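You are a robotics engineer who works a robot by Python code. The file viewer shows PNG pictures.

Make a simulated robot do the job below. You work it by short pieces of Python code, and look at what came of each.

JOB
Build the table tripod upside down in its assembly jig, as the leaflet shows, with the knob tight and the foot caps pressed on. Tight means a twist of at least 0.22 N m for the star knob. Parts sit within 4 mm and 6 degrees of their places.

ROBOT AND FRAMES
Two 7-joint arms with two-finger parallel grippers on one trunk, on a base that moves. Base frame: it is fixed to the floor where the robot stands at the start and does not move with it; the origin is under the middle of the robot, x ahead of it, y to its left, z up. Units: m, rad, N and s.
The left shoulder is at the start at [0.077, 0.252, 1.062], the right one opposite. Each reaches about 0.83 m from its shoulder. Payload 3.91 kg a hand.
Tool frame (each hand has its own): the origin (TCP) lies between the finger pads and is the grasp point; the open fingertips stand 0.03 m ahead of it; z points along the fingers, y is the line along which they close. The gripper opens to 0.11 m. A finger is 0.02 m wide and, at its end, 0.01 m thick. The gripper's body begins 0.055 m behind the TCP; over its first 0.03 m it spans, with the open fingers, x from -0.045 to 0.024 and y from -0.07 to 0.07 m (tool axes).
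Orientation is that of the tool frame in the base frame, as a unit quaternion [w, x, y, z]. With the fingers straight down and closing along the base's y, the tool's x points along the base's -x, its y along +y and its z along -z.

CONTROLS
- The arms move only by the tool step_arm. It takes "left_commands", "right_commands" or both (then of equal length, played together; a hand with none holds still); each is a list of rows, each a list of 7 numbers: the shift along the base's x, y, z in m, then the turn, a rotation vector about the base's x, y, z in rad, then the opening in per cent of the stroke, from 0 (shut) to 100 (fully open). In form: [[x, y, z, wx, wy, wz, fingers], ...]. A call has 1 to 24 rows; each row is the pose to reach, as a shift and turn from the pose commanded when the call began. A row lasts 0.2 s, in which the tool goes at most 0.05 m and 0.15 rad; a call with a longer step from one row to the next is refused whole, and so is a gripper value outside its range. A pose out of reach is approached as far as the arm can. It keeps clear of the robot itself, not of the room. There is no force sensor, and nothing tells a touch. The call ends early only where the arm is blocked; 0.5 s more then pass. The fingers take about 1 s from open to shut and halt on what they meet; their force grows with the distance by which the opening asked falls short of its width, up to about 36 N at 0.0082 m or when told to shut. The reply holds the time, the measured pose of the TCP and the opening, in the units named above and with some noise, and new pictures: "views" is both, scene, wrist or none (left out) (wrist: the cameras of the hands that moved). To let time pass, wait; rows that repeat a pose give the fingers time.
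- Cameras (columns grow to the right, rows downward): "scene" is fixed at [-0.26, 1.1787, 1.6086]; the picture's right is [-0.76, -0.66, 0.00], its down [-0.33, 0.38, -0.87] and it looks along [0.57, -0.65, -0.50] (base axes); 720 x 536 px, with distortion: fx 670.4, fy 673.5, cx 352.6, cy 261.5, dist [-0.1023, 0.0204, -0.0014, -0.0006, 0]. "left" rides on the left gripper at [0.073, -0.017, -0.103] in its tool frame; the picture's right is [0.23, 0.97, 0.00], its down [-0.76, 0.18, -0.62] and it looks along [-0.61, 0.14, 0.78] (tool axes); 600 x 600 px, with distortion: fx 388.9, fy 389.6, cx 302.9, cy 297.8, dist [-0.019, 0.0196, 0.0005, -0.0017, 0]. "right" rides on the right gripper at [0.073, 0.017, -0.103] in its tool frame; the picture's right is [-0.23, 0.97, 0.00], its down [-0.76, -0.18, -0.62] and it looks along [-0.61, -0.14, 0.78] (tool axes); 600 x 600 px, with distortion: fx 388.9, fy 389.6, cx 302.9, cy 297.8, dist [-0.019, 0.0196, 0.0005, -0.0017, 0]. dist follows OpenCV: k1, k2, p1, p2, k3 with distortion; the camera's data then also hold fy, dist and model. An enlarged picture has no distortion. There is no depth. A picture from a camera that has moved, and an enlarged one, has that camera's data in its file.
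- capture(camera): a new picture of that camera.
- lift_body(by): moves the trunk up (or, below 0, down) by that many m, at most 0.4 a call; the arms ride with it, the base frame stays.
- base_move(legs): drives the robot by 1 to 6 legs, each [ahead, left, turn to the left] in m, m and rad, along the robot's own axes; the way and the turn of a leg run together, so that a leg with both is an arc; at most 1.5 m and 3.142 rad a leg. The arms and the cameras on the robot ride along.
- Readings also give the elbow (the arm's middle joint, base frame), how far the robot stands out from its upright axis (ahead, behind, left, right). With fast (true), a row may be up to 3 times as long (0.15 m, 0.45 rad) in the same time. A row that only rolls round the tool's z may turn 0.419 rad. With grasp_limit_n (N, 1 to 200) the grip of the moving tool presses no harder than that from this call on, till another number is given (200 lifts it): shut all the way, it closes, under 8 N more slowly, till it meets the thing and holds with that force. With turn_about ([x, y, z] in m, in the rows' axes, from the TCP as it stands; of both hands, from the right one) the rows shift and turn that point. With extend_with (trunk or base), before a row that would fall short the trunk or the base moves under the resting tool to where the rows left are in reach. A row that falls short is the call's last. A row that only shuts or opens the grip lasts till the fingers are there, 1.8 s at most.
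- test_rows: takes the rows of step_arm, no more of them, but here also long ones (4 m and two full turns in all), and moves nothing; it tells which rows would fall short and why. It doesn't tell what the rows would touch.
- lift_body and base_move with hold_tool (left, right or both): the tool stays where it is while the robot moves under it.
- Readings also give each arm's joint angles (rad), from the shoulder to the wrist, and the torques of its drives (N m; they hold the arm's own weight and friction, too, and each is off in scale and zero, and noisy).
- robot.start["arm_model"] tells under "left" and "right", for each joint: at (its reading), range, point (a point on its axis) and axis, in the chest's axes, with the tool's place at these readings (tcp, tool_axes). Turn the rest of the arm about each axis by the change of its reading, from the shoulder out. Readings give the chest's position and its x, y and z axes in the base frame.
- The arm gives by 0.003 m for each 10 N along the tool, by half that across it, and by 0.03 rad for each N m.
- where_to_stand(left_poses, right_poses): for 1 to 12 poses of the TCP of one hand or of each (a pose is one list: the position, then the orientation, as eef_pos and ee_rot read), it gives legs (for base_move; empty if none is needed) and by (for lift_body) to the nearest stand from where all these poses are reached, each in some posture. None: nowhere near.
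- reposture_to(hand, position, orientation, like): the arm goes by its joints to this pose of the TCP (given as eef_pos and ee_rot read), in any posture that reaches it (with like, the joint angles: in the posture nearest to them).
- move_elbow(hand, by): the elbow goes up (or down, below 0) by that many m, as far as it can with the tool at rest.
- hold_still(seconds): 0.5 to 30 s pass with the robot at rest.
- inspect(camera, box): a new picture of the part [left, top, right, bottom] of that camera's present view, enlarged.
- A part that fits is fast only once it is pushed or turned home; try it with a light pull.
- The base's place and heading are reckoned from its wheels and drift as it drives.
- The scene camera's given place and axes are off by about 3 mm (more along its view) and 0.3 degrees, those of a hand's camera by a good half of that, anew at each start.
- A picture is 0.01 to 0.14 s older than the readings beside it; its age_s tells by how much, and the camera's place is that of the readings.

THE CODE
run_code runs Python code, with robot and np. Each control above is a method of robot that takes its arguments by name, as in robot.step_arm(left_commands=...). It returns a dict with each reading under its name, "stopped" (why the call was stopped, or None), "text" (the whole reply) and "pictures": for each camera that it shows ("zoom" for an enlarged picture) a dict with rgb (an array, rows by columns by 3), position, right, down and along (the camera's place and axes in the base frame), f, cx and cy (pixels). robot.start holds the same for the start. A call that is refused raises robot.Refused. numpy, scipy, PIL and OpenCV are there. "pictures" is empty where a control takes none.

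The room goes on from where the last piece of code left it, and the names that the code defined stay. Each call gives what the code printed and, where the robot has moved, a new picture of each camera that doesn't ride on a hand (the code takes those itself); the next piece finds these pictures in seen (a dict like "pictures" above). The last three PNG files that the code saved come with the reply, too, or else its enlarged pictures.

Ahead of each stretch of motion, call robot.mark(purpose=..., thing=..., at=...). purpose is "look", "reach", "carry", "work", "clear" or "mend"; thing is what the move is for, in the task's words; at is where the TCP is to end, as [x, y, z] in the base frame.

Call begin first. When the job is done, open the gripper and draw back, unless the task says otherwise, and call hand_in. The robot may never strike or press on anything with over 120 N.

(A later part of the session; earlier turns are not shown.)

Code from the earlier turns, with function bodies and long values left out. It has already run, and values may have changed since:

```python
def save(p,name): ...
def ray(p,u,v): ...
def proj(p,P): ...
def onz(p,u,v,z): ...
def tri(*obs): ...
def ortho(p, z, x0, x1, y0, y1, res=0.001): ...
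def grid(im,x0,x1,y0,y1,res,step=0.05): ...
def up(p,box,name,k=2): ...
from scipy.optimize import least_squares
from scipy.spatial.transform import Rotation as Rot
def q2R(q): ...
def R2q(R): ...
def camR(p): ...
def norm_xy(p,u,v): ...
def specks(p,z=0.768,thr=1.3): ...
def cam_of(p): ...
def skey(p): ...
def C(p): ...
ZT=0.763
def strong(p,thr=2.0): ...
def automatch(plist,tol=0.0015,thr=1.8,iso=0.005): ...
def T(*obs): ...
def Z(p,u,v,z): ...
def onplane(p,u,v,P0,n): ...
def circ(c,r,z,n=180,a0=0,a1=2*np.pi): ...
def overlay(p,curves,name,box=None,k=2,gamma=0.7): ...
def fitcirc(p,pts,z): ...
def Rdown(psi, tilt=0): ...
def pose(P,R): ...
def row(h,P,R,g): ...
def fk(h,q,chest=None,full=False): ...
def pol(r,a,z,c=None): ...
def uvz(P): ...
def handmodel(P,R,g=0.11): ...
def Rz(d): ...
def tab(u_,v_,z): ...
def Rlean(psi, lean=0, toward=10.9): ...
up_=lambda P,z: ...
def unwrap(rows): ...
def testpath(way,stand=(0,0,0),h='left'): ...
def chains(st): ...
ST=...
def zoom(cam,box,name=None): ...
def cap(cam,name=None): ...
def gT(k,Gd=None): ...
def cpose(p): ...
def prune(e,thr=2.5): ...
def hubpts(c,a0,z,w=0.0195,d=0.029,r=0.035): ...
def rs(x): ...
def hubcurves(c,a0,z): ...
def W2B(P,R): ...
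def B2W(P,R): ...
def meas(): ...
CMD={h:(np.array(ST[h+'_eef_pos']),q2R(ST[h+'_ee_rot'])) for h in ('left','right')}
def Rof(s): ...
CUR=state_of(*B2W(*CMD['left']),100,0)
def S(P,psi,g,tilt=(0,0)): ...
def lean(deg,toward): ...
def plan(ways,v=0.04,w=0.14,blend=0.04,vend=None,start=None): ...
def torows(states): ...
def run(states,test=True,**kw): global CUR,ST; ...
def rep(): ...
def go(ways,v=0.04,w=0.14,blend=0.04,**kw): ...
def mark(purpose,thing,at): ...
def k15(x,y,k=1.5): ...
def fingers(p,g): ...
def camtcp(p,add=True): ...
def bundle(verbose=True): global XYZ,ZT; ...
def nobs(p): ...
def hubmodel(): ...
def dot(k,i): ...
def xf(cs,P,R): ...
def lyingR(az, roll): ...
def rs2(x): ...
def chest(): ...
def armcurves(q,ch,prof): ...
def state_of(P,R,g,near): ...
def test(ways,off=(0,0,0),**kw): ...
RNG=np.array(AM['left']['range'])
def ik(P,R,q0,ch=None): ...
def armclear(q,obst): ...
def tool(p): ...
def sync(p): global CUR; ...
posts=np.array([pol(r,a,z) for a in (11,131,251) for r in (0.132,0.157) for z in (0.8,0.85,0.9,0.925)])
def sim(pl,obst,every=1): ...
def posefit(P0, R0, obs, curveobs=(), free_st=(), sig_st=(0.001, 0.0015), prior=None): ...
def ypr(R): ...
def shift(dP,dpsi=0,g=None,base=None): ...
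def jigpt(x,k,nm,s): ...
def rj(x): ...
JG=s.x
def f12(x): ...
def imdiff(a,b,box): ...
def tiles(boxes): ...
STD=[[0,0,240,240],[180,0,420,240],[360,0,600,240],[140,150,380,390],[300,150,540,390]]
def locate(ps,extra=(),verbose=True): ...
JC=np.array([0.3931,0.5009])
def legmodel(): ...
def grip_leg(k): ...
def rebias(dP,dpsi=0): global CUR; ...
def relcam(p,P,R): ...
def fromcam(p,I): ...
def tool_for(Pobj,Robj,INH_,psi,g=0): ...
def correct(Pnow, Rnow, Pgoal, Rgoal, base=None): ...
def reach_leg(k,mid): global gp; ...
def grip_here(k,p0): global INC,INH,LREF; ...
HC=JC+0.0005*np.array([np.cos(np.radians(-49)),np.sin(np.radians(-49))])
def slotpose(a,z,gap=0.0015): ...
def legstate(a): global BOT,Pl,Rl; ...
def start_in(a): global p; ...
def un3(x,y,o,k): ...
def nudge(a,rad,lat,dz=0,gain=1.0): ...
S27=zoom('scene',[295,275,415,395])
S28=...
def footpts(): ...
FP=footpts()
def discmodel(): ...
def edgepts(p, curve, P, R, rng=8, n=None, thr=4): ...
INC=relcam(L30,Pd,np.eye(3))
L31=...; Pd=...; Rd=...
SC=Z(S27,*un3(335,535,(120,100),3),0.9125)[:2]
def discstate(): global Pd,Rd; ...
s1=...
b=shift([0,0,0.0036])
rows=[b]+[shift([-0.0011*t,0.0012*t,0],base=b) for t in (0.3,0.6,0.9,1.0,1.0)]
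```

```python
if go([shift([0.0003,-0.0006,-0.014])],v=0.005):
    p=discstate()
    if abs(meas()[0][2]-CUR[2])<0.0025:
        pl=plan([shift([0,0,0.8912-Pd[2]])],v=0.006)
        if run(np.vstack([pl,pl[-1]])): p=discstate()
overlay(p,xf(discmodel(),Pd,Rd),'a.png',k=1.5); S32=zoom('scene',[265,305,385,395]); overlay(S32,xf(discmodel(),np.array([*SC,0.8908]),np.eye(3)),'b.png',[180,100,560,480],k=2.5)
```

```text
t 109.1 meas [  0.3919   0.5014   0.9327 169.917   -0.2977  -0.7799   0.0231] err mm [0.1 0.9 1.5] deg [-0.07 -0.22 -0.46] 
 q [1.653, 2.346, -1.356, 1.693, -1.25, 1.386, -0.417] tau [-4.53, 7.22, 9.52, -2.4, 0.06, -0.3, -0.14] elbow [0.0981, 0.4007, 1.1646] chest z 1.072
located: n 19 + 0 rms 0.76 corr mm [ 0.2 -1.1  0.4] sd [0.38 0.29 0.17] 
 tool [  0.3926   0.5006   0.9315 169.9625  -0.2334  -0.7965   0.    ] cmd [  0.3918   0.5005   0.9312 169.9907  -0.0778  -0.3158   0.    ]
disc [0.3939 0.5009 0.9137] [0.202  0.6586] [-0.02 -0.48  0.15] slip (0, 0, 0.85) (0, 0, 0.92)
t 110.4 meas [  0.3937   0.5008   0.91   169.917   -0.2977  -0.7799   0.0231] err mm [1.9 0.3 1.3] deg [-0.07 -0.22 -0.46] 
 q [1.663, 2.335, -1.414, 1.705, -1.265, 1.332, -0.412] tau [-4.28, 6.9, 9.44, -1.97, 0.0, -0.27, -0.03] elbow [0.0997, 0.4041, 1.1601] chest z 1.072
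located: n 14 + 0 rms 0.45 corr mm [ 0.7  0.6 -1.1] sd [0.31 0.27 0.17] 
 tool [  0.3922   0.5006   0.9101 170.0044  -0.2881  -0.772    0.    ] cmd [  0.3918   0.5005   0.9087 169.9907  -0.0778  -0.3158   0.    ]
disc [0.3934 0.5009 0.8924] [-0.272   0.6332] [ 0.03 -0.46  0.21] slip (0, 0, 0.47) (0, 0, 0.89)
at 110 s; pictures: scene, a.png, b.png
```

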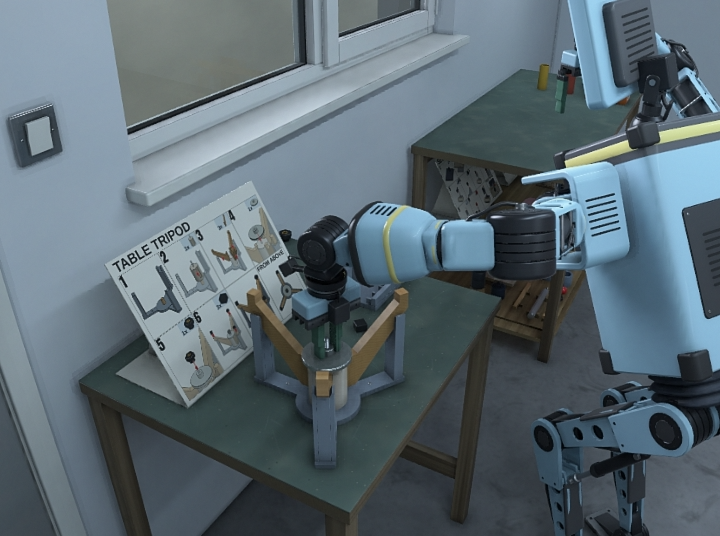

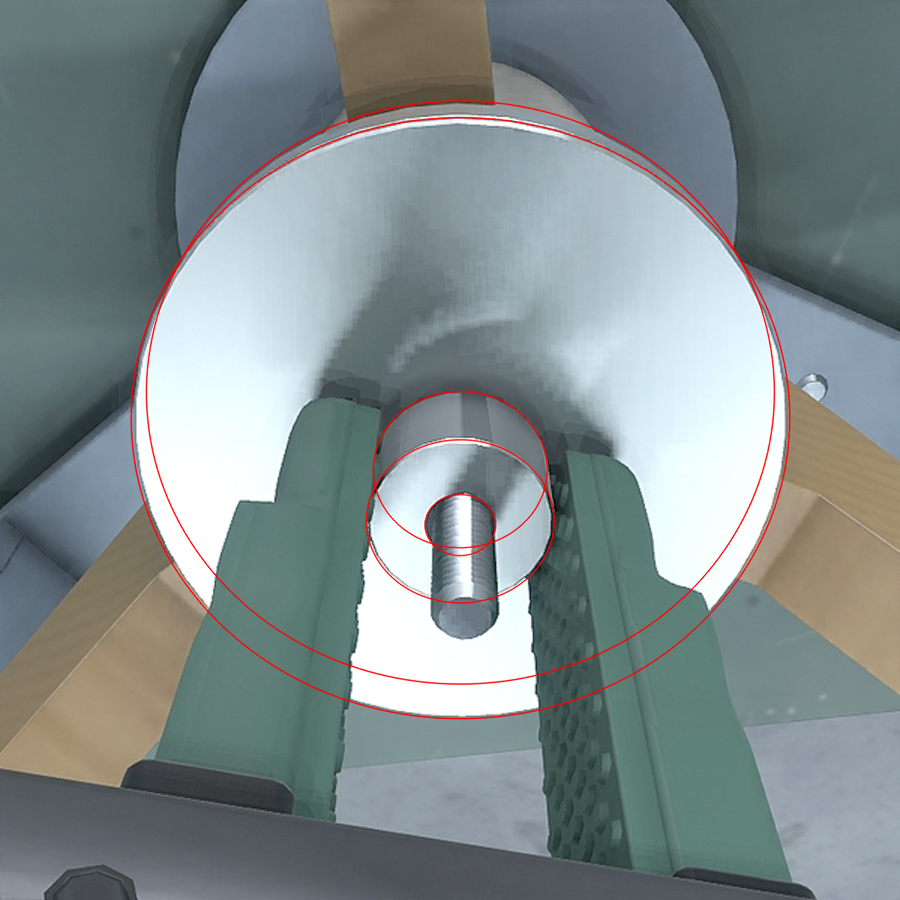

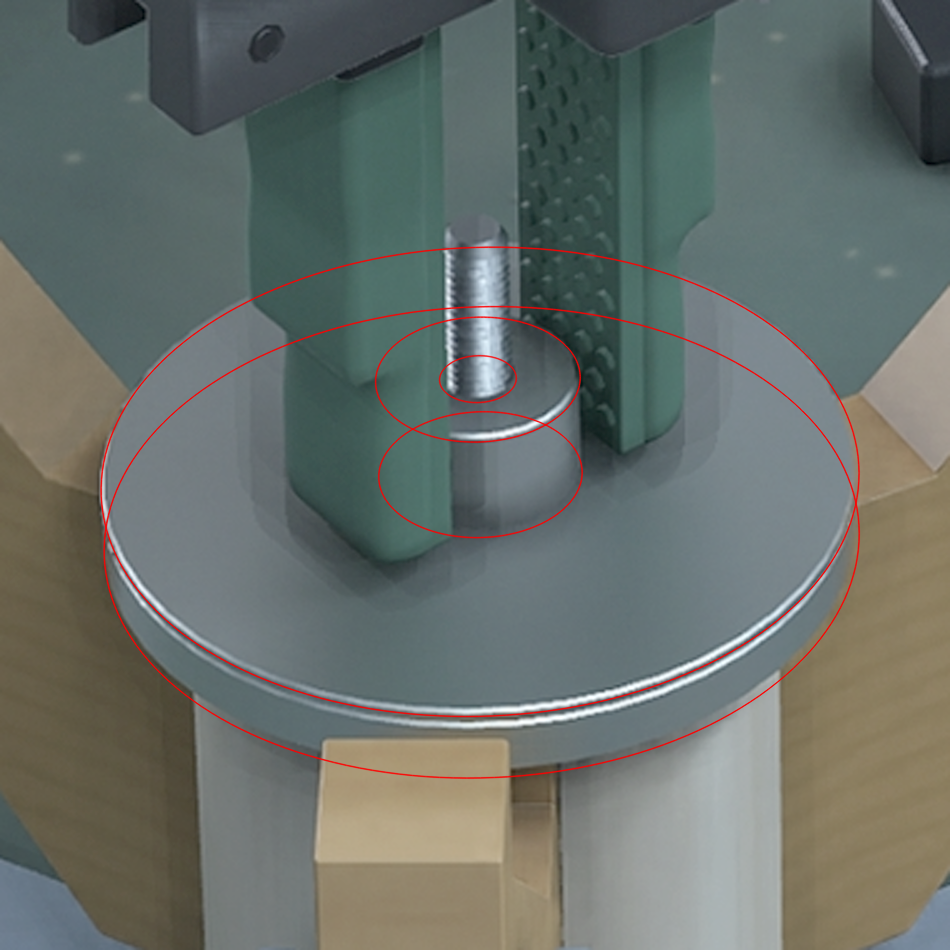

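```python
print('stud top',T((p,*k15(464,618)),(S32,*un3(477,228,(180,100),2.5))))
STUD=T((p,*k15(464,618)),(S32,*un3(477,228,(180,100),2.5)))[0]
s1=shift([0,0,-0.002]); run([s1,s1],test=False); p=discstate()
mark('clear','clamp disc',CUR[:3]+[0,0,0.07])
run([shift([0,0,0],g=40)],test=False,grasp_limit_n=200)
L33=zoom('left',[140,60,460,380]); overlay(L33,xf(discmodel(),np.array([*STUD[:2],0.8908]),np.eye(3)),'a.png',k=1.5)
S33=zoom('scene',[230,195,350,285]); up(S33,[280,180,400,300],'b.png',7)
```

```text
stud top (array([0.3932, 0.5004, 0.9128]), [0.0002, 0.0002])
t 110.9 meas [  0.3926   0.5001   0.9078 169.917   -0.1835  -0.7904   0.0231] err mm [ 0.8 -0.4  1.1] deg [-0.07 -0.11 -0.47] 
 q [1.663, 2.332, -1.419, 1.707, -1.267, 1.326, -0.41] tau [-5.1, 6.82, 8.54, -1.71, 0.09, -0.3, -0.04] elbow [0.1002, 0.4038, 1.1608] chest z 1.072
located: n 17 + 0 rms 0.79 corr mm [-0.2 -0.2 -0.2] sd [0.3  0.26 0.15] 
 tool [  0.3924   0.5002   0.9083 169.9818  -0.1357  -0.743    0.    ] cmd [  0.3918   0.5005   0.9067 169.9907  -0.0778  -0.3158   0.    ]
disc [0.3935 0.5005 0.8906] [-0.1318  0.2305] [ 0.01 -0.43  0.06] slip (0, -1, 0.5) (0, 0, 0.88)
t 111.5 meas [  0.393    0.4999   0.9069 169.917   -0.1835  -0.7904   0.0442] err mm [ 1.2 -0.6  0.2] deg [-0.07 -0.11 -0.47] 
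 q [1.663, 2.335, -1.421, 1.712, -1.269, 1.323, -0.407] tau [-4.05, 7.85, 8.93, -2.17, 0.15, -0.23, -0.14] elbow [0.0974, 0.4067, 1.1588] chest z 1.072
at 112 s; pictures: scene, a.png, b.png
```

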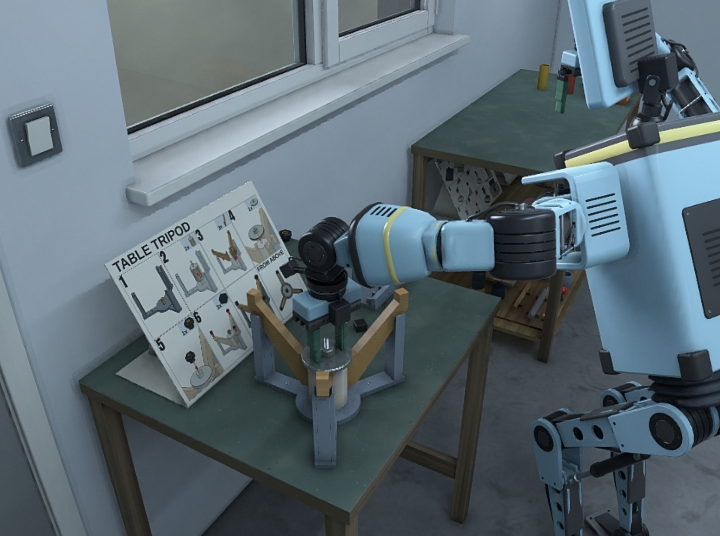

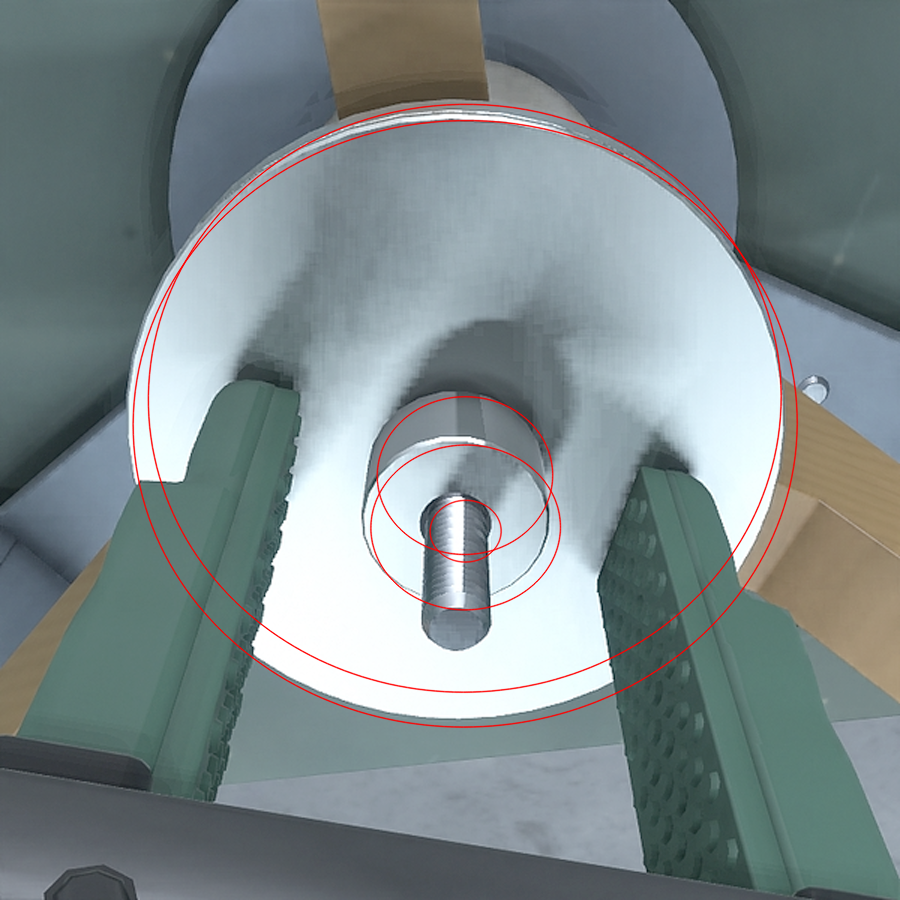

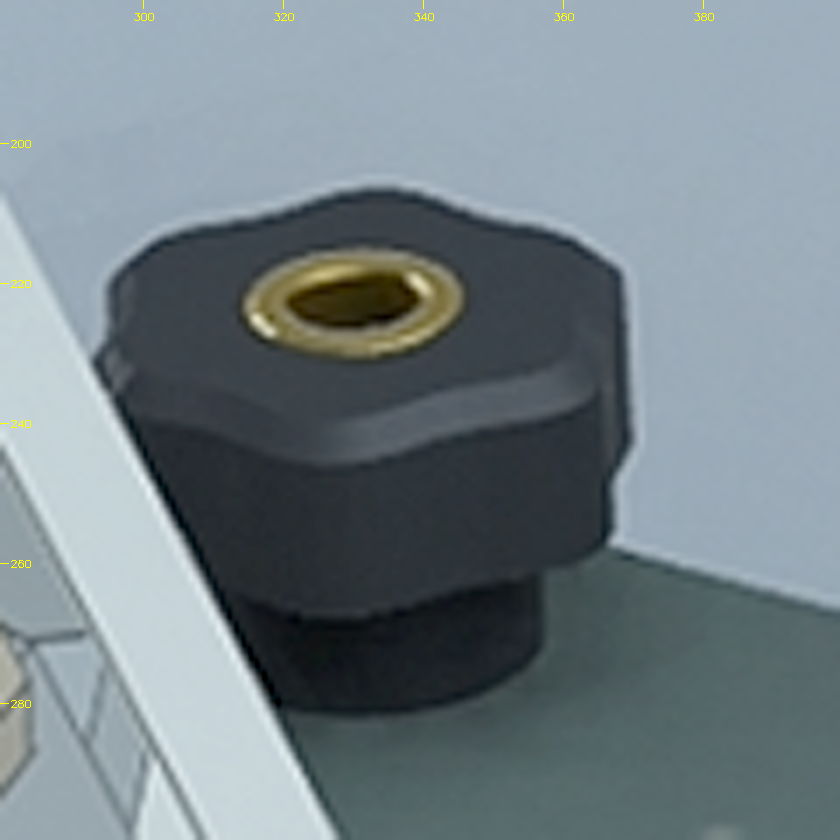

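```python
bp=[(320,280.5),(331,281.7),(342,280.2),(351,276.5),(356.5,271)]
P_=np.array([Z(S33,*x,ZT)[:2] for x in bp])
for r_ in (0.010,0.011,0.012):
    s=least_squares(lambda c:np.linalg.norm(P_-c,axis=1)-r_,P_.mean(0)+[0.006,-0.006]); c=s.x
    t=onplane(S33,330,223,[*c,0],[0.72,-0.69,0]); print(r_,c,np.round(s.fun,4),'top',t,uvz(t))
s=least_squares(lambda c:np.linalg.norm(P_-c,axis=1)-0.011,P_.mean(0)+[0.006,-0.006]); KT=onplane(S33,330,223,[*s.x,0],[0.72,-0.69,0])
for xy,dz in [((333.5,206.5),0),((326,245.5),-0.002),((365,235),-0.002),((367,216.5),-0.002),((297,217.5),-0.002),((294,231),-0.002)]:
    d_=Z(S33,*xy,KT[2]+dz)-KT; print(xy,np.hypot(*d_[:2]).round(4),np.degrees(np.arctan2(d_[1],d_[0])).round(0))
print('star bottom',onplane(S33,327,267.5,KT+0.0175*np.array([-0.72,0.69,0]),[0.72,-0.69,0]))
for ln in (20,25,30,35,40,45):
    for tw in (-10,10):
        Rk_=Rot.from_rotvec(np.radians([*lean(ln,tw),0])).as_matrix()@Rdown(tw+180); Pk=KT-[0,0,0.008]-Rk_[:,2]*0.02
        print(ln,tw,Pk.round(3),test([shift([0,0,0.09]),S([0.6,0.28,0.99],180,50,lean(ln/2,tw)),S(Pk-Rk_[:,2]*0.08,tw+180,50,lean(ln,tw)),S(Pk,tw+180,50,lean(ln,tw))])[:150])
```

```text
0.01 [0.9146 0.1075] [ 0.0003  0.     -0.0002 -0.0002  0.0004] top [0.9148 0.1077 0.7844] [ 0.9186 -0.0672  0.7844]
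0.011 [0.9158 0.1071] [-0.0001  0.0001  0.     -0.0001  0.    ] top [0.9156 0.1069 0.7838] [ 0.9193 -0.0681  0.7838]
0.012 [0.9169 0.1068] [-0.0003  0.0002  0.0002  0.     -0.0002] top [0.9164 0.1062 0.7832] [ 0.9199 -0.069   0.7832]
(333.5, 206.5) 0.016 -50.0
(326, 245.5) 0.0176 130.0
(365, 235) 0.0178 -165.0
(367, 216.5) 0.0185 -106.0
(297, 217.5) 0.0182 11.0
(294, 231) 0.0162 55.0
star bottom [0.9044 0.1205 0.7708]
20 -10 [0.909 0.108 0.795] : row 20, 21, 22 (row 20: the arm is stretched; short by 0.032 m and 0.0 rad; the last pose is in reach with the trunk moved by -0.2 m @[  0.89   0.11
20 10 [0.909 0.106 0.795] : row 20, 21, 22 (row 20: the arm is stretched; short by 0.03 m and 0.0 rad; the last pose is in reach with the trunk moved by -0.2 m @[  0.89   0.1  
25 -10 [0.907 0.108 0.794] : row 21, 22 (row 21: the arm is stretched; short by 0.029 m and 0.0 rad; the last pose is in reach with the trunk moved by -0.1 m @[  0.9    0.11   0
25 10 [0.907 0.105 0.794] : row 21, 22 (row 21: the arm is stretched; short by 0.026 m and 0.0 rad; the last pose is in reach with the trunk moved by -0.1 m @[  0.9    0.1    0
30 -10 [0.906 0.109 0.793] : row 21 (row 21: the arm is stretched; short by 0.013 m and 0.0 rad; the last pose is in reach with the trunk moved by -0.05 m @[  0.91   0.11   0.79
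30 10 [0.906 0.105 0.793] : row 22 (row 22: the arm is stretched; short by 0.012 m and 0.0 rad; the last pose is in reach with the trunk moved by -0.05 m @[  0.91   0.11   0.79
35 -10 [0.904 0.109 0.792] every row is in reach
35 10 [0.904 0.105 0.792] every row is in reach
40 -10 [0.903 0.109 0.791] every row is in reach
40 10 [0.903 0.105 0.791] every row is in reach
45 -10 [0.902 0.109 0.79 ] every row is in reach
45 10 [0.902 0.104 0.79 ] every row is in reach
at 112 s; pictures: scene
```

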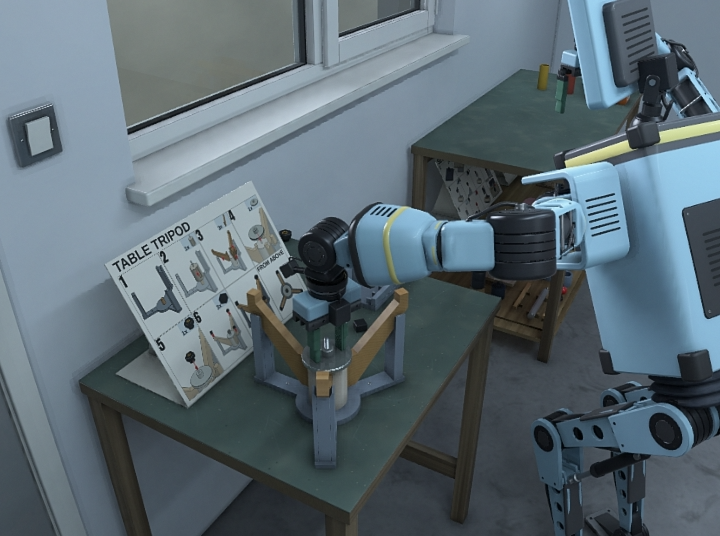

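```python
LN=38; tw=11.5
def leanS(P,tw,g,ln=None): return S(P,tw+180,g,lean(LN if ln is None else ln,tw))
zk=Rof(leanS([0,0,0],tw,0))[:,2]; Pk=np.array([KT[0],KT[1],0.7778])-zk*0.021; print(Pk)
top=shift([0,0,0.075],g=45); top[4:6]=0
ways=[top,S([0.60,0.27,0.99],182,50,lean(18,5)),leanS(Pk-zk*0.12,tw,50),leanS(Pk-zk*0.055,tw,50)]
pl=plan(ways,v=0.038,blend=[0.03,0.07,0.03]); rackp=np.array([tab(uu,vv,0.866) for uu in (0.63,0.655) for vv in np.arange(-0.05,0.11,0.02)])
sim(np.vstack([pl,leanS(Pk,tw,50)]),np.vstack([FP,rackp]),4)
mark('reach','star knob',Pk)
if run(np.vstack([pl,pl[-1]])):
    L34=cap('left','a.png'); camtcp(L34); S34=zoom('scene',[240,150,400,270],'b.png')
```

```text
[0.9029 0.1044 0.7943]
[0.392 0.5   0.927] [ 1.64  2.35 -1.37  1.7  -1.25  1.38 -0.41] 0.0 0.143 [0.1  0.4  1.17]
[0.464 0.421 0.985] [ 1.54  2.28 -1.07  1.82 -1.21  1.39 -0.07] 0.0 0.164 [0.14 0.4  1.18]
[0.565 0.309 0.988] [ 1.35  2.02 -0.74  1.91 -1.37  1.33  0.44] 0.0 0.162 [0.22 0.4  1.17]
[0.674 0.212 0.957] [ 1.19  1.37 -0.28  1.8  -1.97  1.66  0.72] 0.0 0.008 [0.36 0.36 1.02]
[0.786 0.124 0.908] [ 1.47  0.93 -0.52  1.5  -2.46  1.57  0.73] 0.0 0.089 [0.44 0.26 0.95]
[0.87  0.098 0.838] [ 1.58  0.7  -0.62  1.02 -2.64  1.25  0.66] 0.0 0.039 [0.47 0.18 0.94]
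[0.903 0.104 0.794] [ 1.68  0.57 -0.64  0.62 -2.65  1.02  0.54] 0.0 0.021 [0.48 0.14 0.95]
STOPPED time_s: 115.8
left_eef_pos: [0.6924, 0.2036, 0.9476]
left_ee_rot: [-0.028, 0.972, 0.057, 0.224]
left_gripper_width: 0.0544
left_joint angles: [1.464, 1.36, -0.604, 1.754, -2.002, 1.59, 0.766]
left_joint torques: [9.99, 9.27, 9.65, 1.05, -0.23, -0.55, -0.14]
left_elbow: [0.3692, 0.3563, 1.0253]
right_eef_pos: [0.3249, -0.2791, 1.18]
right_ee_rot: [0.0, 0.196, 0.981, -0.001]
right_gripper_width: 0.11
right_joint angles: [2.62, 0.232, -1.133, 1.658, -0.998, 2.018, -1.475]
right_joint torques: [11.65, 1.93, 8.65, -3.38, -0.24, -0.16, -0.15]
right_elbow: [0.2193, -0.5284, 1.2218]
left joints allow a turn about the tool's z of: [3.665, -2.443]
trunk travel left (down, up): [-0.321, 0.194]
robot x, y, heading: [0.002, -0.111, -0.396]
stands out: [0.555, 0.312, 0.641, 0.371]
chest position: [0.0569, -0.1341, 1.0682]
chest axes: [[0.7785, -0.3247, -0.5371], [0.3849, 0.923, -0.0001], [0.4958, -0.2067, 0.8435]]
stopped in row 16 (left hand): the arm was blocked; the commanded pose is now the measured one
at 116 s; pictures: scene
```

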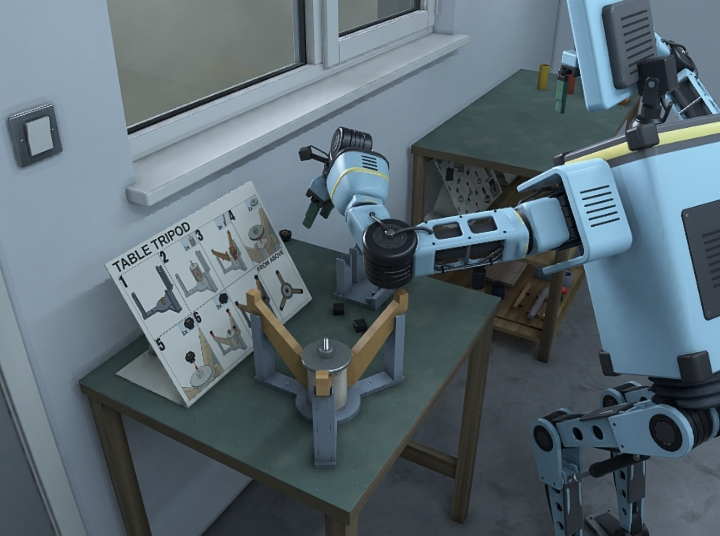

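```python
S34=zoom('scene',[240,270,420,405]); overlay(S34,sum([xf(legmodel(),*slotpose(a,0.8738,0.0003)) for a in (11,131,251)],[])+xf(discmodel(),np.array([*STUD[:2],0.8908]),np.eye(3)),'a.png',k=1.8)
S34b=zoom('scene',[335,235,455,325],'b.png'); S34c=zoom('scene',[240,330,420,470]); overlay(S34c,[circ(JC,0.06,0.772)]+[np.array([jigpt(JG,k,'b',-1),jigpt(JG,k,'b',1)]) for k in range(3)],'c.png',k=1.5)
```

```text
at 116 s; pictures: a.png, b.png, c.png
```

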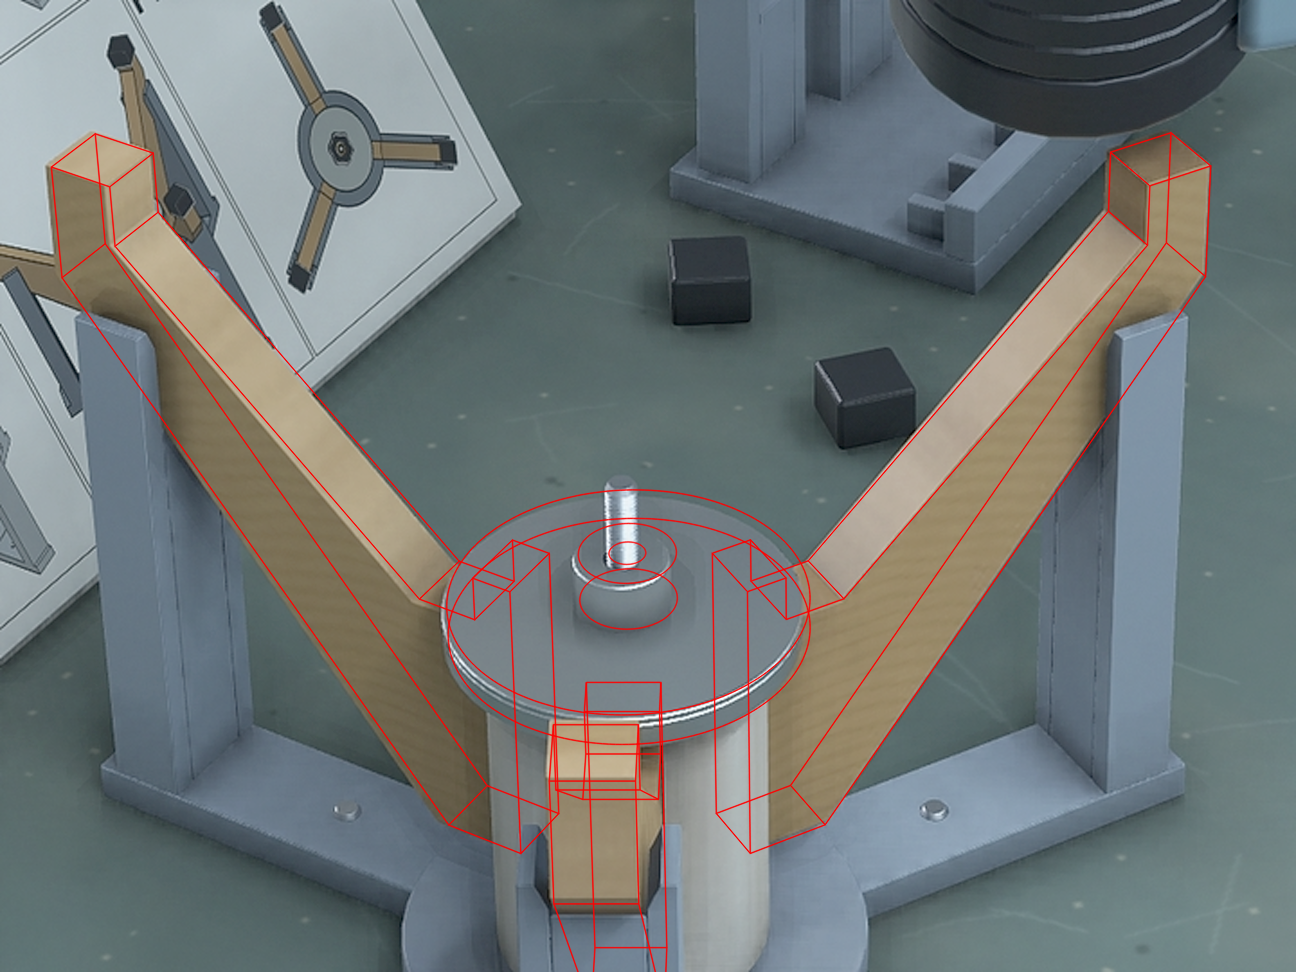

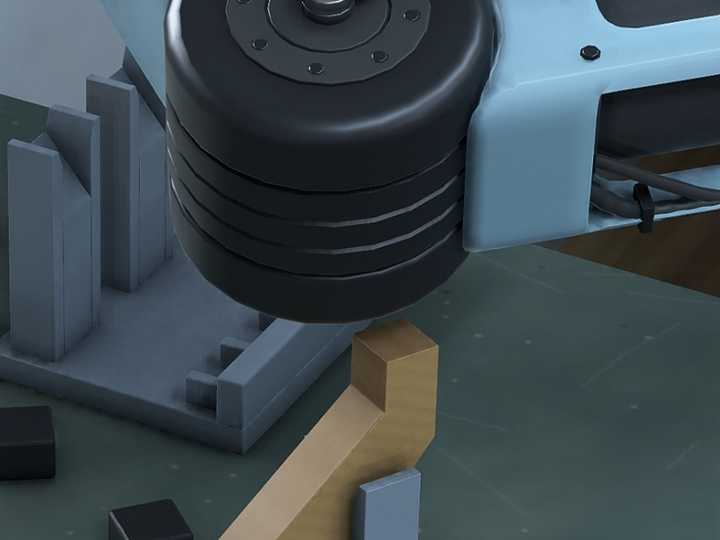

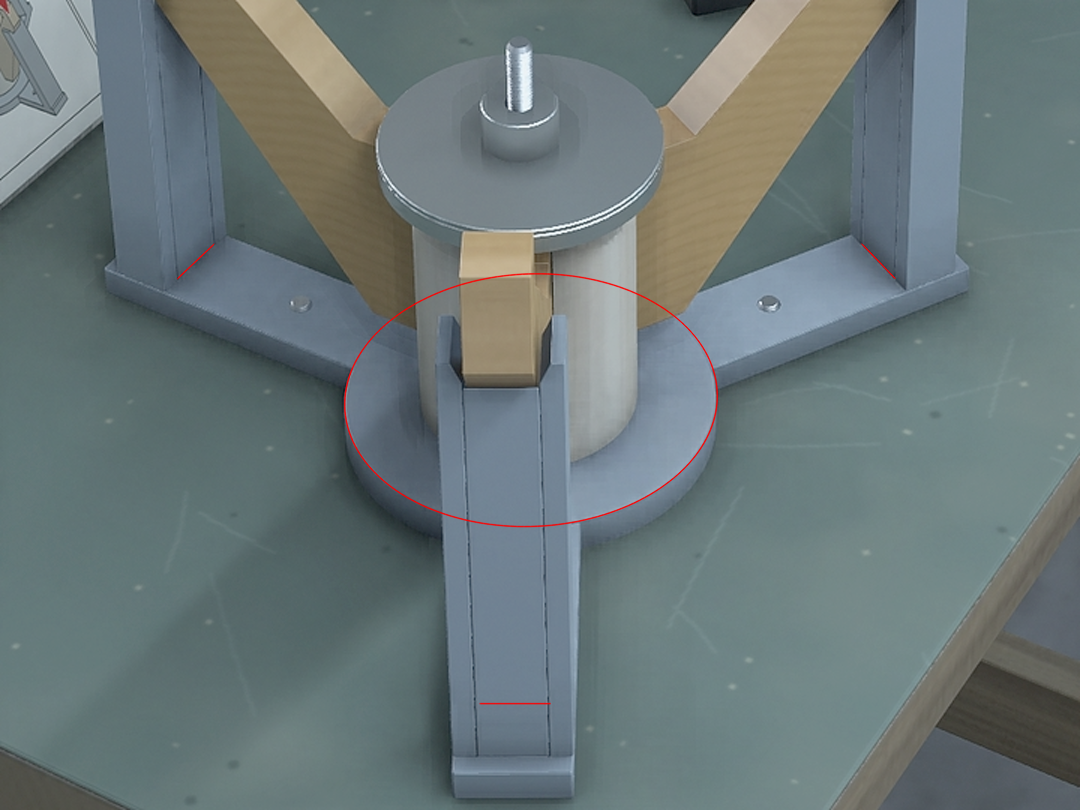

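```python
def cyl_d(O,c,a,r,h):
    w=O-c; al=w@a; rad=np.linalg.norm(w-np.outer(al,a),axis=1); d1=np.abs(al)-h; d2=rad-r
    return (np.hypot(np.maximum(d1,0),np.maximum(d2,0))+np.minimum(np.maximum(d1,d2),0)).min()
def box_d(O,P,R,lo,hi):
    w=(O-P)@R; d=np.maximum(np.array(lo)-w,w-np.array(hi)); return (np.linalg.norm(np.maximum(d,0),axis=1)+np.minimum(d.max(1),0)).min()
def clearance(q,O,ch=None,g=0.05):
    P,R,pts,ax=fk('left',q,ch or chest(),full=True); a=-ax[4]; out={}
    out['forearm']=min(cyl_d(O,pts[5]-a*d,a,r,h) for d,r,h in [(0.085,0.064,0.03),(0.14,0.054,0.03),(0.22,0.048,0.06)])
    out['elbow']=cyl_d(O,pts[3],ax[3],0.054,0.062)
    ua=pts[3]-pts[1]; Lu=np.linalg.norm(ua); out['upper']=cyl_d(O,(pts[3]+pts[1])/2,ua/Lu,0.06,Lu/2)
    out['wrist']=cyl_d(O,pts[5],ax[5],0.036,0.04)
    out['hand']=min(box_d(O,P,R,[-.024,-.062,-.112],[.024,.062,-.056]),box_d(O,P,R,[-.046,-.02,-.1],[-.02,.02,-.054]),box_d(O,P,R,[.06,-.036,-.132],[.1,.002,-.092]),cyl_d(O,P-R[:,2]*0.13,R[:,2],0.036,0.025))
    k=min(out,key=out.get); return out[k],k,pts[3]
def obstacles():
    lp=np.vstack([np.linspace(c[i],c[i+1],7) for c in legmodel()[:2] for i in range(len(c)-1)])
    O=[lp@Rz(a).T+slotpose(a,0.8738,0)[0] for a in (11,131,251)]+[posts,rackp]
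    O.append(np.array([pol(r,a,0.961,JC)+Rz(a)[:,1]*y for a in (11,131,251) for r in (0.141,0.166) for y in (-0.012,0.012)]))
    O.append(np.array([tab(0.698+0.156*t,vv,0.76+0.258*t) for t in np.linspace(0,1,25) for vv in (0.13,0.17,0.22,0.3,0.4,0.48,0.56)]))
    O.append(np.array([tab(uu,vv,z) for vv in np.arange(-0.3,0.4,0.02) for uu,z in [(0.9,1.05),(0.9,1.083),(0.93,1.05)]+[(0.958,zz) for zz in np.arange(0.8,1.05,0.025)]]))
    return np.vstack(O)
OBS=obstacles()
def check(pl,q=None,show=0):
    q=np.array(ST['left_joint angles'] if q is None else q); worst=(9,); emax=0
    for i,s_ in enumerate(pl):
        q,e=ik(s_[:3],Rof(s_),q); c,k,el=clearance(q,OBS); emax=max(emax,e)
        if c<worst[0]: worst=(round(float(c),3),k,i,el.round(2))
        if show and (i%show==0 or i==len(pl)-1): print(s_[:3].round(3),q.round(2),round(e,4),round(c,3),k,el.round(2))
    return worst,round(float(emax),4),q
_run=run
def run(states,test=True,minclear=0.02,**kw):
    w,e,q=check(np.array(states))
    if w[0]<minclear or e>0.004: print('NOT MOVED, my check:',w,e); return False
    return _run(states,test,**kw)
q0=np.array(ST['left_joint angles']); print(clearance(q0,OBS))
P,R,pts,ax=fk('left',q0,chest(),full=True); t=np.linspace(0,2*np.pi,40); e1=np.cross(ax[3],[1,0,0]); e1/=np.linalg.norm(e1); e2=np.cross(ax[3],e1)
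S34d=zoom('scene',[330,190,490,310]); overlay(S34d,[pts[3]+0.054*(np.outer(np.cos(t),e1)+np.outer(np.sin(t),e2))+h*ax[3] for h in (-0.062,0.062)],'a.png',k=1.4)
def swivel(q,dz,n=400):
    q=np.array(q,float); ch=chest(); P0,R0,pts,ax=fk('left',q,ch,full=True); z0=pts[3][2]; out=[]
    for i in range(n):
        p,r,pts,ax=fk('left',q,ch,full=True); Jm=np.vstack([np.cross(ax,p-pts).T,ax.T]); nv=np.linalg.svd(Jm)[2][-1]
        dzq=np.cross(ax[:3],pts[3]-pts[:3])[:,2]@nv[:3]; qn=q+np.sign(dzq*dz)*nv*0.02
        if (qn<RNG[:,0]+0.02).any() or (qn>RNG[:,1]-0.02).any() or abs(pts[3][2]-z0)>=abs(dz): break
        q,_=ik(P0,R0,qn,ch); out.append(q)
    return out
sw=swivel(q0,0.3)
for q in sw[::12]+[sw[-1]]: print(q.round(2),clearance(q,OBS))
```

```text
(np.float64(-0.008629383916649747), 'elbow', array([0.3736, 0.3548, 1.0228]))
[ 1.48  1.36 -0.62  1.75 -2.    1.59  0.77] (np.float64(-0.007198293360110797), 'elbow', array([0.3733, 0.3551, 1.0241]))
[ 1.62  1.4  -0.8   1.75 -1.96  1.54  0.79] (np.float64(0.002012901694622481), 'elbow', array([0.371 , 0.3582, 1.0364]))
[ 1.77  1.42 -0.98  1.75 -1.94  1.51  0.8 ] (np.float64(0.013013540407572036), 'elbow', array([0.3693, 0.36  , 1.0459]))
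[ 1.93  1.43 -1.16  1.75 -1.92  1.49  0.81] (np.float64(0.02221694361765203), 'elbow', array([0.368 , 0.3612, 1.0537]))
[ 2.09  1.44 -1.33  1.75 -1.9   1.46  0.82] (np.float64(0.030167904357279174), 'elbow', array([0.3669, 0.362 , 1.0606]))
[ 2.25  1.44 -1.51  1.75 -1.88  1.44  0.82] (np.float64(0.037463389266527924), 'elbow', array([0.3659, 0.3626, 1.0671]))
[ 2.41  1.44 -1.69  1.75 -1.87  1.42  0.83] (np.float64(0.044424144316572045), 'elbow', array([0.365 , 0.3629, 1.0734]))
[ 2.56  1.43 -1.87  1.75 -1.85  1.4   0.84] (np.float64(0.05104929170840567), 'elbow', array([0.364 , 0.3631, 1.08  ]))
[ 2.72  1.43 -2.04  1.75 -1.83  1.37  0.84] (np.float64(0.0582207078248336), 'elbow', array([0.363 , 0.3631, 1.0872]))
[ 2.88  1.41 -2.22  1.75 -1.81  1.34  0.85] (np.float64(0.06644750424371115), 'elbow', array([0.362 , 0.3628, 1.0957]))
[ 2.94  1.4  -2.3   1.75 -1.8   1.33  0.86] (np.float64(0.07035675513115172), 'elbow', array([0.3615, 0.3626, 1.0998]))
at 116 s; pictures: a.png
```

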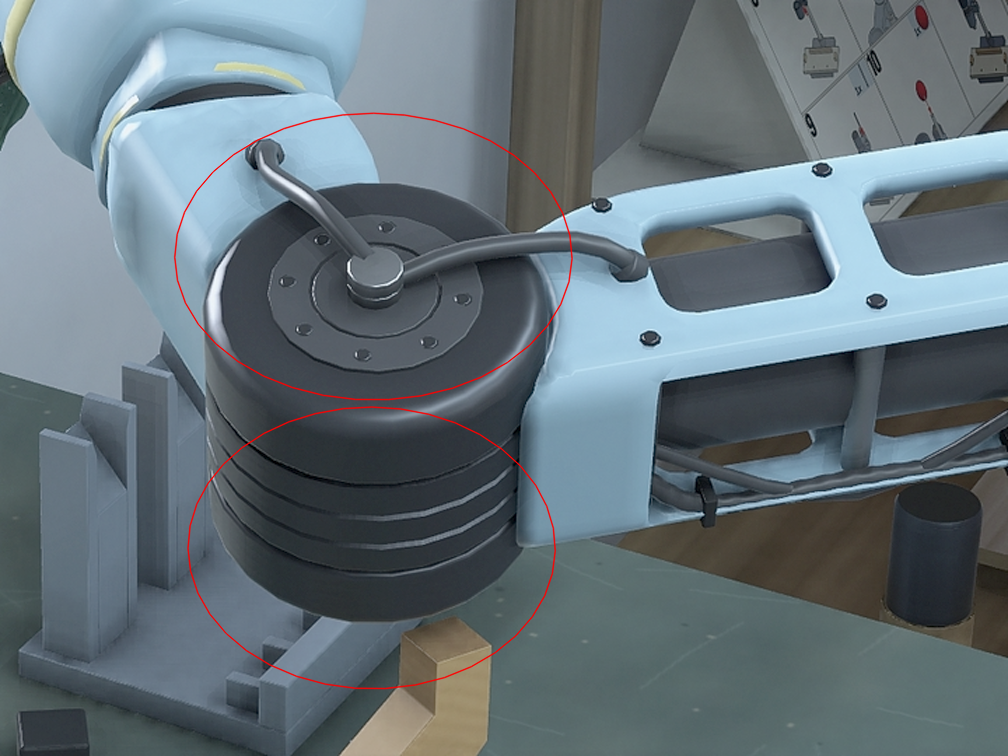

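```python
def ikpost(s_,qseed,elbow):
    q,e=ik(s_[:3],Rof(s_),qseed); ch=chest()
    for i in range(150):
        p,r,pts,ax=fk('left',q,ch,full=True); nv=np.linalg.svd(np.vstack([np.cross(ax,p-pts).T,ax.T]))[2][-1]
        de=np.cross(ax[:3],pts[3]-pts[:3]).T@nv[:3]; st=np.clip((np.array(elbow)-pts[3])@de/(de@de+1e-6),-0.05,0.05)
        qn=q+st*nv
        if (qn<RNG[:,0]+0.05).any() or (qn>RNG[:,1]-0.05).any() or abs(st)<1e-3: break
        q,e=ik(s_[:3],Rof(s_),qn,ch)
    return q,e
pre=leanS(Pk-zk*0.055,tw,50); grasp=leanS(Pk,tw,50)
mid=S([0.78,0.14,0.93],tw+180,50,lean(28,tw))
def back(td):
    return [leanS(Pk+[-0.015,0,0.04],tw,0),S([0.76,0.15,0.95],tw+180,0,lean(15,tw)),S([0.60,0.30,1.02],235,0,lean(12,55)),leanS([0.42,0.475,1.0],td,0),leanS([*HC,0.95],td,0)]
print('--- B: other branch')
qB,e=ikpost(mid,[0.1,2.2,0.1,1.4,-1.0,1.0,0.5],[0.38,0.25,1.25]); print(qB.round(2),e,clearance(qB,OBS))
for t in np.linspace(0,1,11):
    q=q0+(qB-q0)*t; P,R=fk('left',q,chest()); c=clearance(q,OBS); print(round(t,1),P.round(3),R[:,2].round(2),round(c[0],3),c[1],c[2].round(2))
w,e,q=check(plan([pre,grasp],start=mid),qB,2); print(w,e)
w,e,q=check(plan(back(131),start=grasp),q,3); print(w,e)
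print('--- A: this branch')
qA=sw[84]; w,e,q=check(plan([leanS(Pk-zk*0.12,tw,50),grasp]),qA,3); print(w,e)
w,e,q=check(plan(back(131),start=grasp),q,3); print(w,e)
```

```text
--- B: other branch
[-0.16  2.38  0.2   1.42 -1.24  0.74  0.93] 6.795337920432589e-06 (np.float64(0.06312626403027446), 'hand', array([0.4294, 0.2259, 1.2211]))
0.0 [0.696 0.2   0.947] [ 0.44  0.08 -0.9 ] -0.009 elbow [0.37 0.35 1.02]
0.1 [0.688 0.242 0.93 ] [ 0.4   0.09 -0.91] 0.01 elbow [0.35 0.37 1.04]
0.2 [0.68  0.279 0.924] [ 0.38  0.11 -0.92] 0.037 elbow [0.33 0.39 1.06]
0.3 [0.676 0.308 0.929] [ 0.37  0.13 -0.92] 0.062 elbow [0.32 0.39 1.09]
0.4 [0.678 0.326 0.94 ] [ 0.37  0.16 -0.91] 0.088 elbow [0.31 0.39 1.12]
0.5 [0.687 0.332 0.955] [ 0.39  0.19 -0.9 ] 0.089 hand [0.32 0.38 1.15]
0.6 [0.702 0.322 0.969] [ 0.41  0.21 -0.89] 0.087 hand [0.33 0.36 1.18]
0.7 [0.722 0.297 0.977] [ 0.43  0.21 -0.88] 0.085 hand [0.35 0.33 1.21]
0.8 [0.745 0.258 0.975] [ 0.45  0.19 -0.87] 0.08 hand [0.37 0.3  1.22]
0.9 [0.766 0.204 0.96 ] [ 0.46  0.15 -0.87] 0.067 hand [0.4  0.27 1.23]
1.0 [0.78 0.14 0.93] [ 0.46  0.09 -0.88] 0.063 hand [0.43 0.23 1.22]
[0.795 0.133 0.915] [-0.23  2.41  0.22  1.38 -1.26  0.69  0.95] 0.0 0.053 hand [0.44 0.21 1.21]
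[0.847 0.108 0.861] [-0.51  2.52  0.27  1.15 -1.29  0.54  1.04] 0.0 0.049 hand [0.48 0.16 1.16]
[0.893 0.102 0.807] [-0.83  2.57  0.48  0.77 -1.22  0.54  0.87] 0.001 0.04 hand [0.5  0.13 1.08]
[0.903 0.104 0.794] [-0.94  2.57  0.62  0.62 -1.23  0.58  0.78] 0.0045 0.029 hand [0.5  0.13 1.05]
(0.029, 'hand', 5, array([0.5 , 0.13, 1.05])) 0.0045
[0.895 0.104 0.814] [-0.84  2.54  0.56  0.76 -1.29  0.58  0.86] 0.0 0.037 hand [0.5  0.14 1.08]
[0.819 0.129 0.896] [-0.45  2.35  0.5   1.16 -1.27  0.85  0.82] 0.0 0.031 hand [0.46 0.21 1.16]
[0.736 0.173 0.961] [-0.11  2.18  0.42  1.38 -1.22  1.18  0.86] 0.0 0.071 hand [0.41 0.28 1.2 ]
[0.655 0.248 0.996] [ 0.37  1.99  0.16  1.61 -1.36  1.43  1.22] 0.0 0.131 hand [0.34 0.35 1.19]
[0.584 0.316 1.018] [ 0.94  1.92 -0.25  1.71 -1.44  1.68  1.51] 0.0 0.135 upper [0.28 0.39 1.17]
[0.534 0.364 1.013] [ 1.06  2.04 -0.5   1.75 -1.41  1.72  1.77] 0.0 0.16 hand [0.25 0.39 1.19]
[0.485 0.412 1.007] [ 1.1   2.16 -0.69  1.77 -1.41  1.72  2.03] 0.0 0.127 hand [0.22 0.38 1.21]
[0.435 0.46  1.002] [ 1.09  2.25 -0.86  1.78 -1.46  1.71  2.29] 0.0 0.094 hand [0.21 0.37 1.23]
[0.393 0.501 0.95 ] [ 1.15  2.27 -1.11  1.82 -1.55  1.56  2.38] 0.0 0.063 hand [0.19 0.38 1.23]
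(0.03, 'hand', 2, array([0.48, 0.19, 1.14])) 0.0
--- A: this branch
[0.711 0.186 0.941] [ 2.54  1.38 -1.88  1.72 -1.87  1.35  0.88] 0.0 0.056 elbow [0.38 0.35 1.08]
[0.796 0.118 0.904] [ 2.39  1.09 -1.93  1.46 -1.98  1.12  1.08] 0.0 0.068 hand [0.44 0.28 1.09]
[0.875 0.099 0.831] [ 2.17  0.82 -1.93  0.97 -1.93  0.86  1.  ] 0.0 0.059 hand [0.49 0.2  1.05]
[0.903 0.104 0.794] [ 2.04  0.67 -1.88  0.62 -1.79  0.76  0.79] 0.0 0.03 hand [0.5  0.15 1.02]
(0.03, 'hand', 8, array([0.5 , 0.15, 1.02])) 0.0
[0.895 0.104 0.814] [ 2.1   0.73 -1.9   0.76 -1.83  0.8   0.87] 0.0 0.037 hand [0.49 0.17 1.04]
[0.819 0.129 0.896] [ 2.34  0.98 -1.89  1.16 -1.74  1.17  0.84] 0.0 0.031 hand [0.46 0.25 1.09]
[0.736 0.173 0.961] [ 2.54  1.17 -1.87  1.38 -1.63  1.52  0.91] 0.0 0.071 hand [0.42 0.31 1.11]
[0.655 0.248 0.996] [ 2.7   1.42 -1.84  1.61 -1.68  1.79  1.24] 0.0 0.056 elbow [0.36 0.36 1.09]
[0.584 0.316 1.018] [ 2.75  1.6  -1.71  1.71 -1.76  2.01  1.5 ] 0.016 0.041 elbow [0.32 0.39 1.07]
[0.534 0.364 1.013] [ 1.5   1.81 -0.66  1.75 -1.63  2.01  1.79] 0.0011 0.097 elbow [0.27 0.41 1.11]
[0.485 0.412 1.007] [ 1.48  1.96 -0.79  1.77 -1.62  2.01  2.04] 0.0 0.127 hand [0.23 0.41 1.14]
[0.435 0.46  1.002] [ 1.46  2.08 -0.93  1.78 -1.67  1.99  2.29] 0.0 0.094 hand [0.2  0.41 1.16]
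[0.393 0.501 0.95 ] [ 1.5   2.17 -1.2   1.82 -1.73  1.81  2.37] 0.0 0.063 hand [0.17 0.41 1.16]
(0.03, 'hand', 2, array([0.48, 0.23, 1.08])) 0.0313
at 116 s; pictures: none, as the robot has not moved
```

```python
LEAF=np.array([tab(0.698+0.156*t,vv,0.76+0.258*t) for t in np.linspace(0,1,30) for vv in np.arange(0.13,0.57,0.015)])
OBS=np.vstack([obstacles(),LEAF])
def fingclear(P,R,O,g=0.055): return box_d(O,P,R,[-.011,-g/2-.016,-.056],[.011,g/2+.016,.03])
for Pm,ln in [([0.73,0.11,0.95],22),([0.72,0.10,0.95],20),([0.75,0.09,0.94],25)]:
    mid=S(Pm,tw+180,50,lean(ln,tw))
    qB,e=ikpost(mid,[0.1,2.2,0.1,1.4,-1.0,1.0,0.5],[0.38,0.30,1.19]); print(Pm,qB.round(2),e)
    o=[]
    for t in np.linspace(0,1,11):
        q=q0+(qB-q0)*t; P,R=fk('left',q,chest()); o.append((round(float(clearance(q,OBS)[0]),3),round(float(fingclear(P,R,OBS)),3)))
    print(o); print(check(plan([leanS(Pk-zk*0.1,tw,50),grasp],start=mid),qB))
```

```text
[0.73, 0.11, 0.95] [-0.19  2.15  0.6   1.58 -1.49  1.13  1.05] 9.400018476978978e-07
[(-0.009, 0.049), (0.004, 0.043), (0.025, 0.044), (0.048, 0.044), (0.07, 0.046), (0.091, 0.048), (0.111, 0.05), (0.117, 0.053), (0.11, 0.053), (0.104, 0.071), (0.105, 0.098)]
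((0.03, 'hand', 7, array([0.5 , 0.14, 1.04])), 0.0, array([-0.9762,  2.5355,  0.7994,  0.6242, -1.4044,  0.6318,  0.7989]))
[0.72, 0.1, 0.95] [-0.2   2.16  0.62  1.59 -1.46  1.16  1.06] 2.409935297019609e-06
[(-0.009, 0.049), (0.004, 0.044), (0.025, 0.046), (0.048, 0.047), (0.07, 0.05), (0.092, 0.053), (0.112, 0.057), (0.121, 0.06), (0.115, 0.061), (0.109, 0.082), (0.112, 0.088)]
((0.03, 'hand', 7, array([0.5 , 0.14, 1.04])), 0.0, array([-0.9783,  2.5338,  0.8085,  0.6242, -1.4128,  0.6344,  0.7996]))
[0.75, 0.09, 0.94] [-0.3   2.2   0.68  1.53 -1.55  1.09  1.1 ] 6.801610754741147e-06
[(-0.009, 0.049), (0.005, 0.042), (0.028, 0.041), (0.052, 0.039), (0.074, 0.041), (0.096, 0.041), (0.109, 0.041), (0.111, 0.043), (0.103, 0.042), (0.094, 0.077), (0.096, 0.109)]
((0.03, 'hand', 6, array([0.5 , 0.14, 1.04])), 0.0, array([-0.9861,  2.5279,  0.8409,  0.6242, -1.4423,  0.6437,  0.8018]))
at 116 s; pictures: none, as the robot has not moved
```

```python
mid=S([0.73,0.11,0.95],tw+180,50,lean(22,tw))
qB,e=ikpost(mid,[0.1,2.2,0.1,1.4,-1.0,1.0,0.5],[0.38,0.30,1.19])
mark('mend','star knob',mid[:3])
ST=robot.move_elbow(hand='left',by=0.035); print(ST['stopped'],ST['left_joint angles'],ST['left_elbow'],ST['left_eef_pos'])
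q0=np.array(ST['left_joint angles']); o=[]
for t in np.linspace(0,1,11):
    q=q0+(qB-q0)*t; P,R=fk('left',q,chest()); o.append((round(float(clearance(q,OBS)[0]),3),round(float(fingclear(P,R,OBS)),3)))
print(o)
if min(min(x) for x in o)>0.015:
    Pb,Rb=W2B(mid[:3],Rof(mid))
    ST=robot.reposture_to(hand='left',position=[float(x) for x in Pb],orientation=[float(x) for x in R2q(Rb)],like=[float(x) for x in qB])
    CMD['left']=(Pb,Rb); CUR=mid.copy(); print(ST['stopped']); rep(); L35=cap('left','a.png'); camtcp(L35)
```

```text
None [1.936, 1.428, -1.162, 1.754, -1.915, 1.489, 0.808] [0.3638, 0.3638, 1.0536] [0.6924, 0.2037, 0.9476]
[(0.022, 0.05), (0.027, 0.042), (0.039, 0.042), (0.055, 0.041), (0.075, 0.045), (0.096, 0.05), (0.112, 0.051), (0.118, 0.052), (0.115, 0.054), (0.105, 0.065), (0.106, 0.097)]
None
t 122.4 meas [  0.7307   0.11     0.9504 191.4781   4.2673 -21.3574   0.0544] err mm [ 0.7 -0.   0.4] deg [-0.02 -0.12  0.2 ] 
 q [-0.176, 2.171, 0.564, 1.573, -1.464, 1.107, 1.042] tau [14.52, 8.13, 8.68, -2.83, -0.21, -0.35, -0.09] elbow [0.4144, 0.2788, 1.186] chest z 1.0689
at 122 s; pictures: scene, a.png
```

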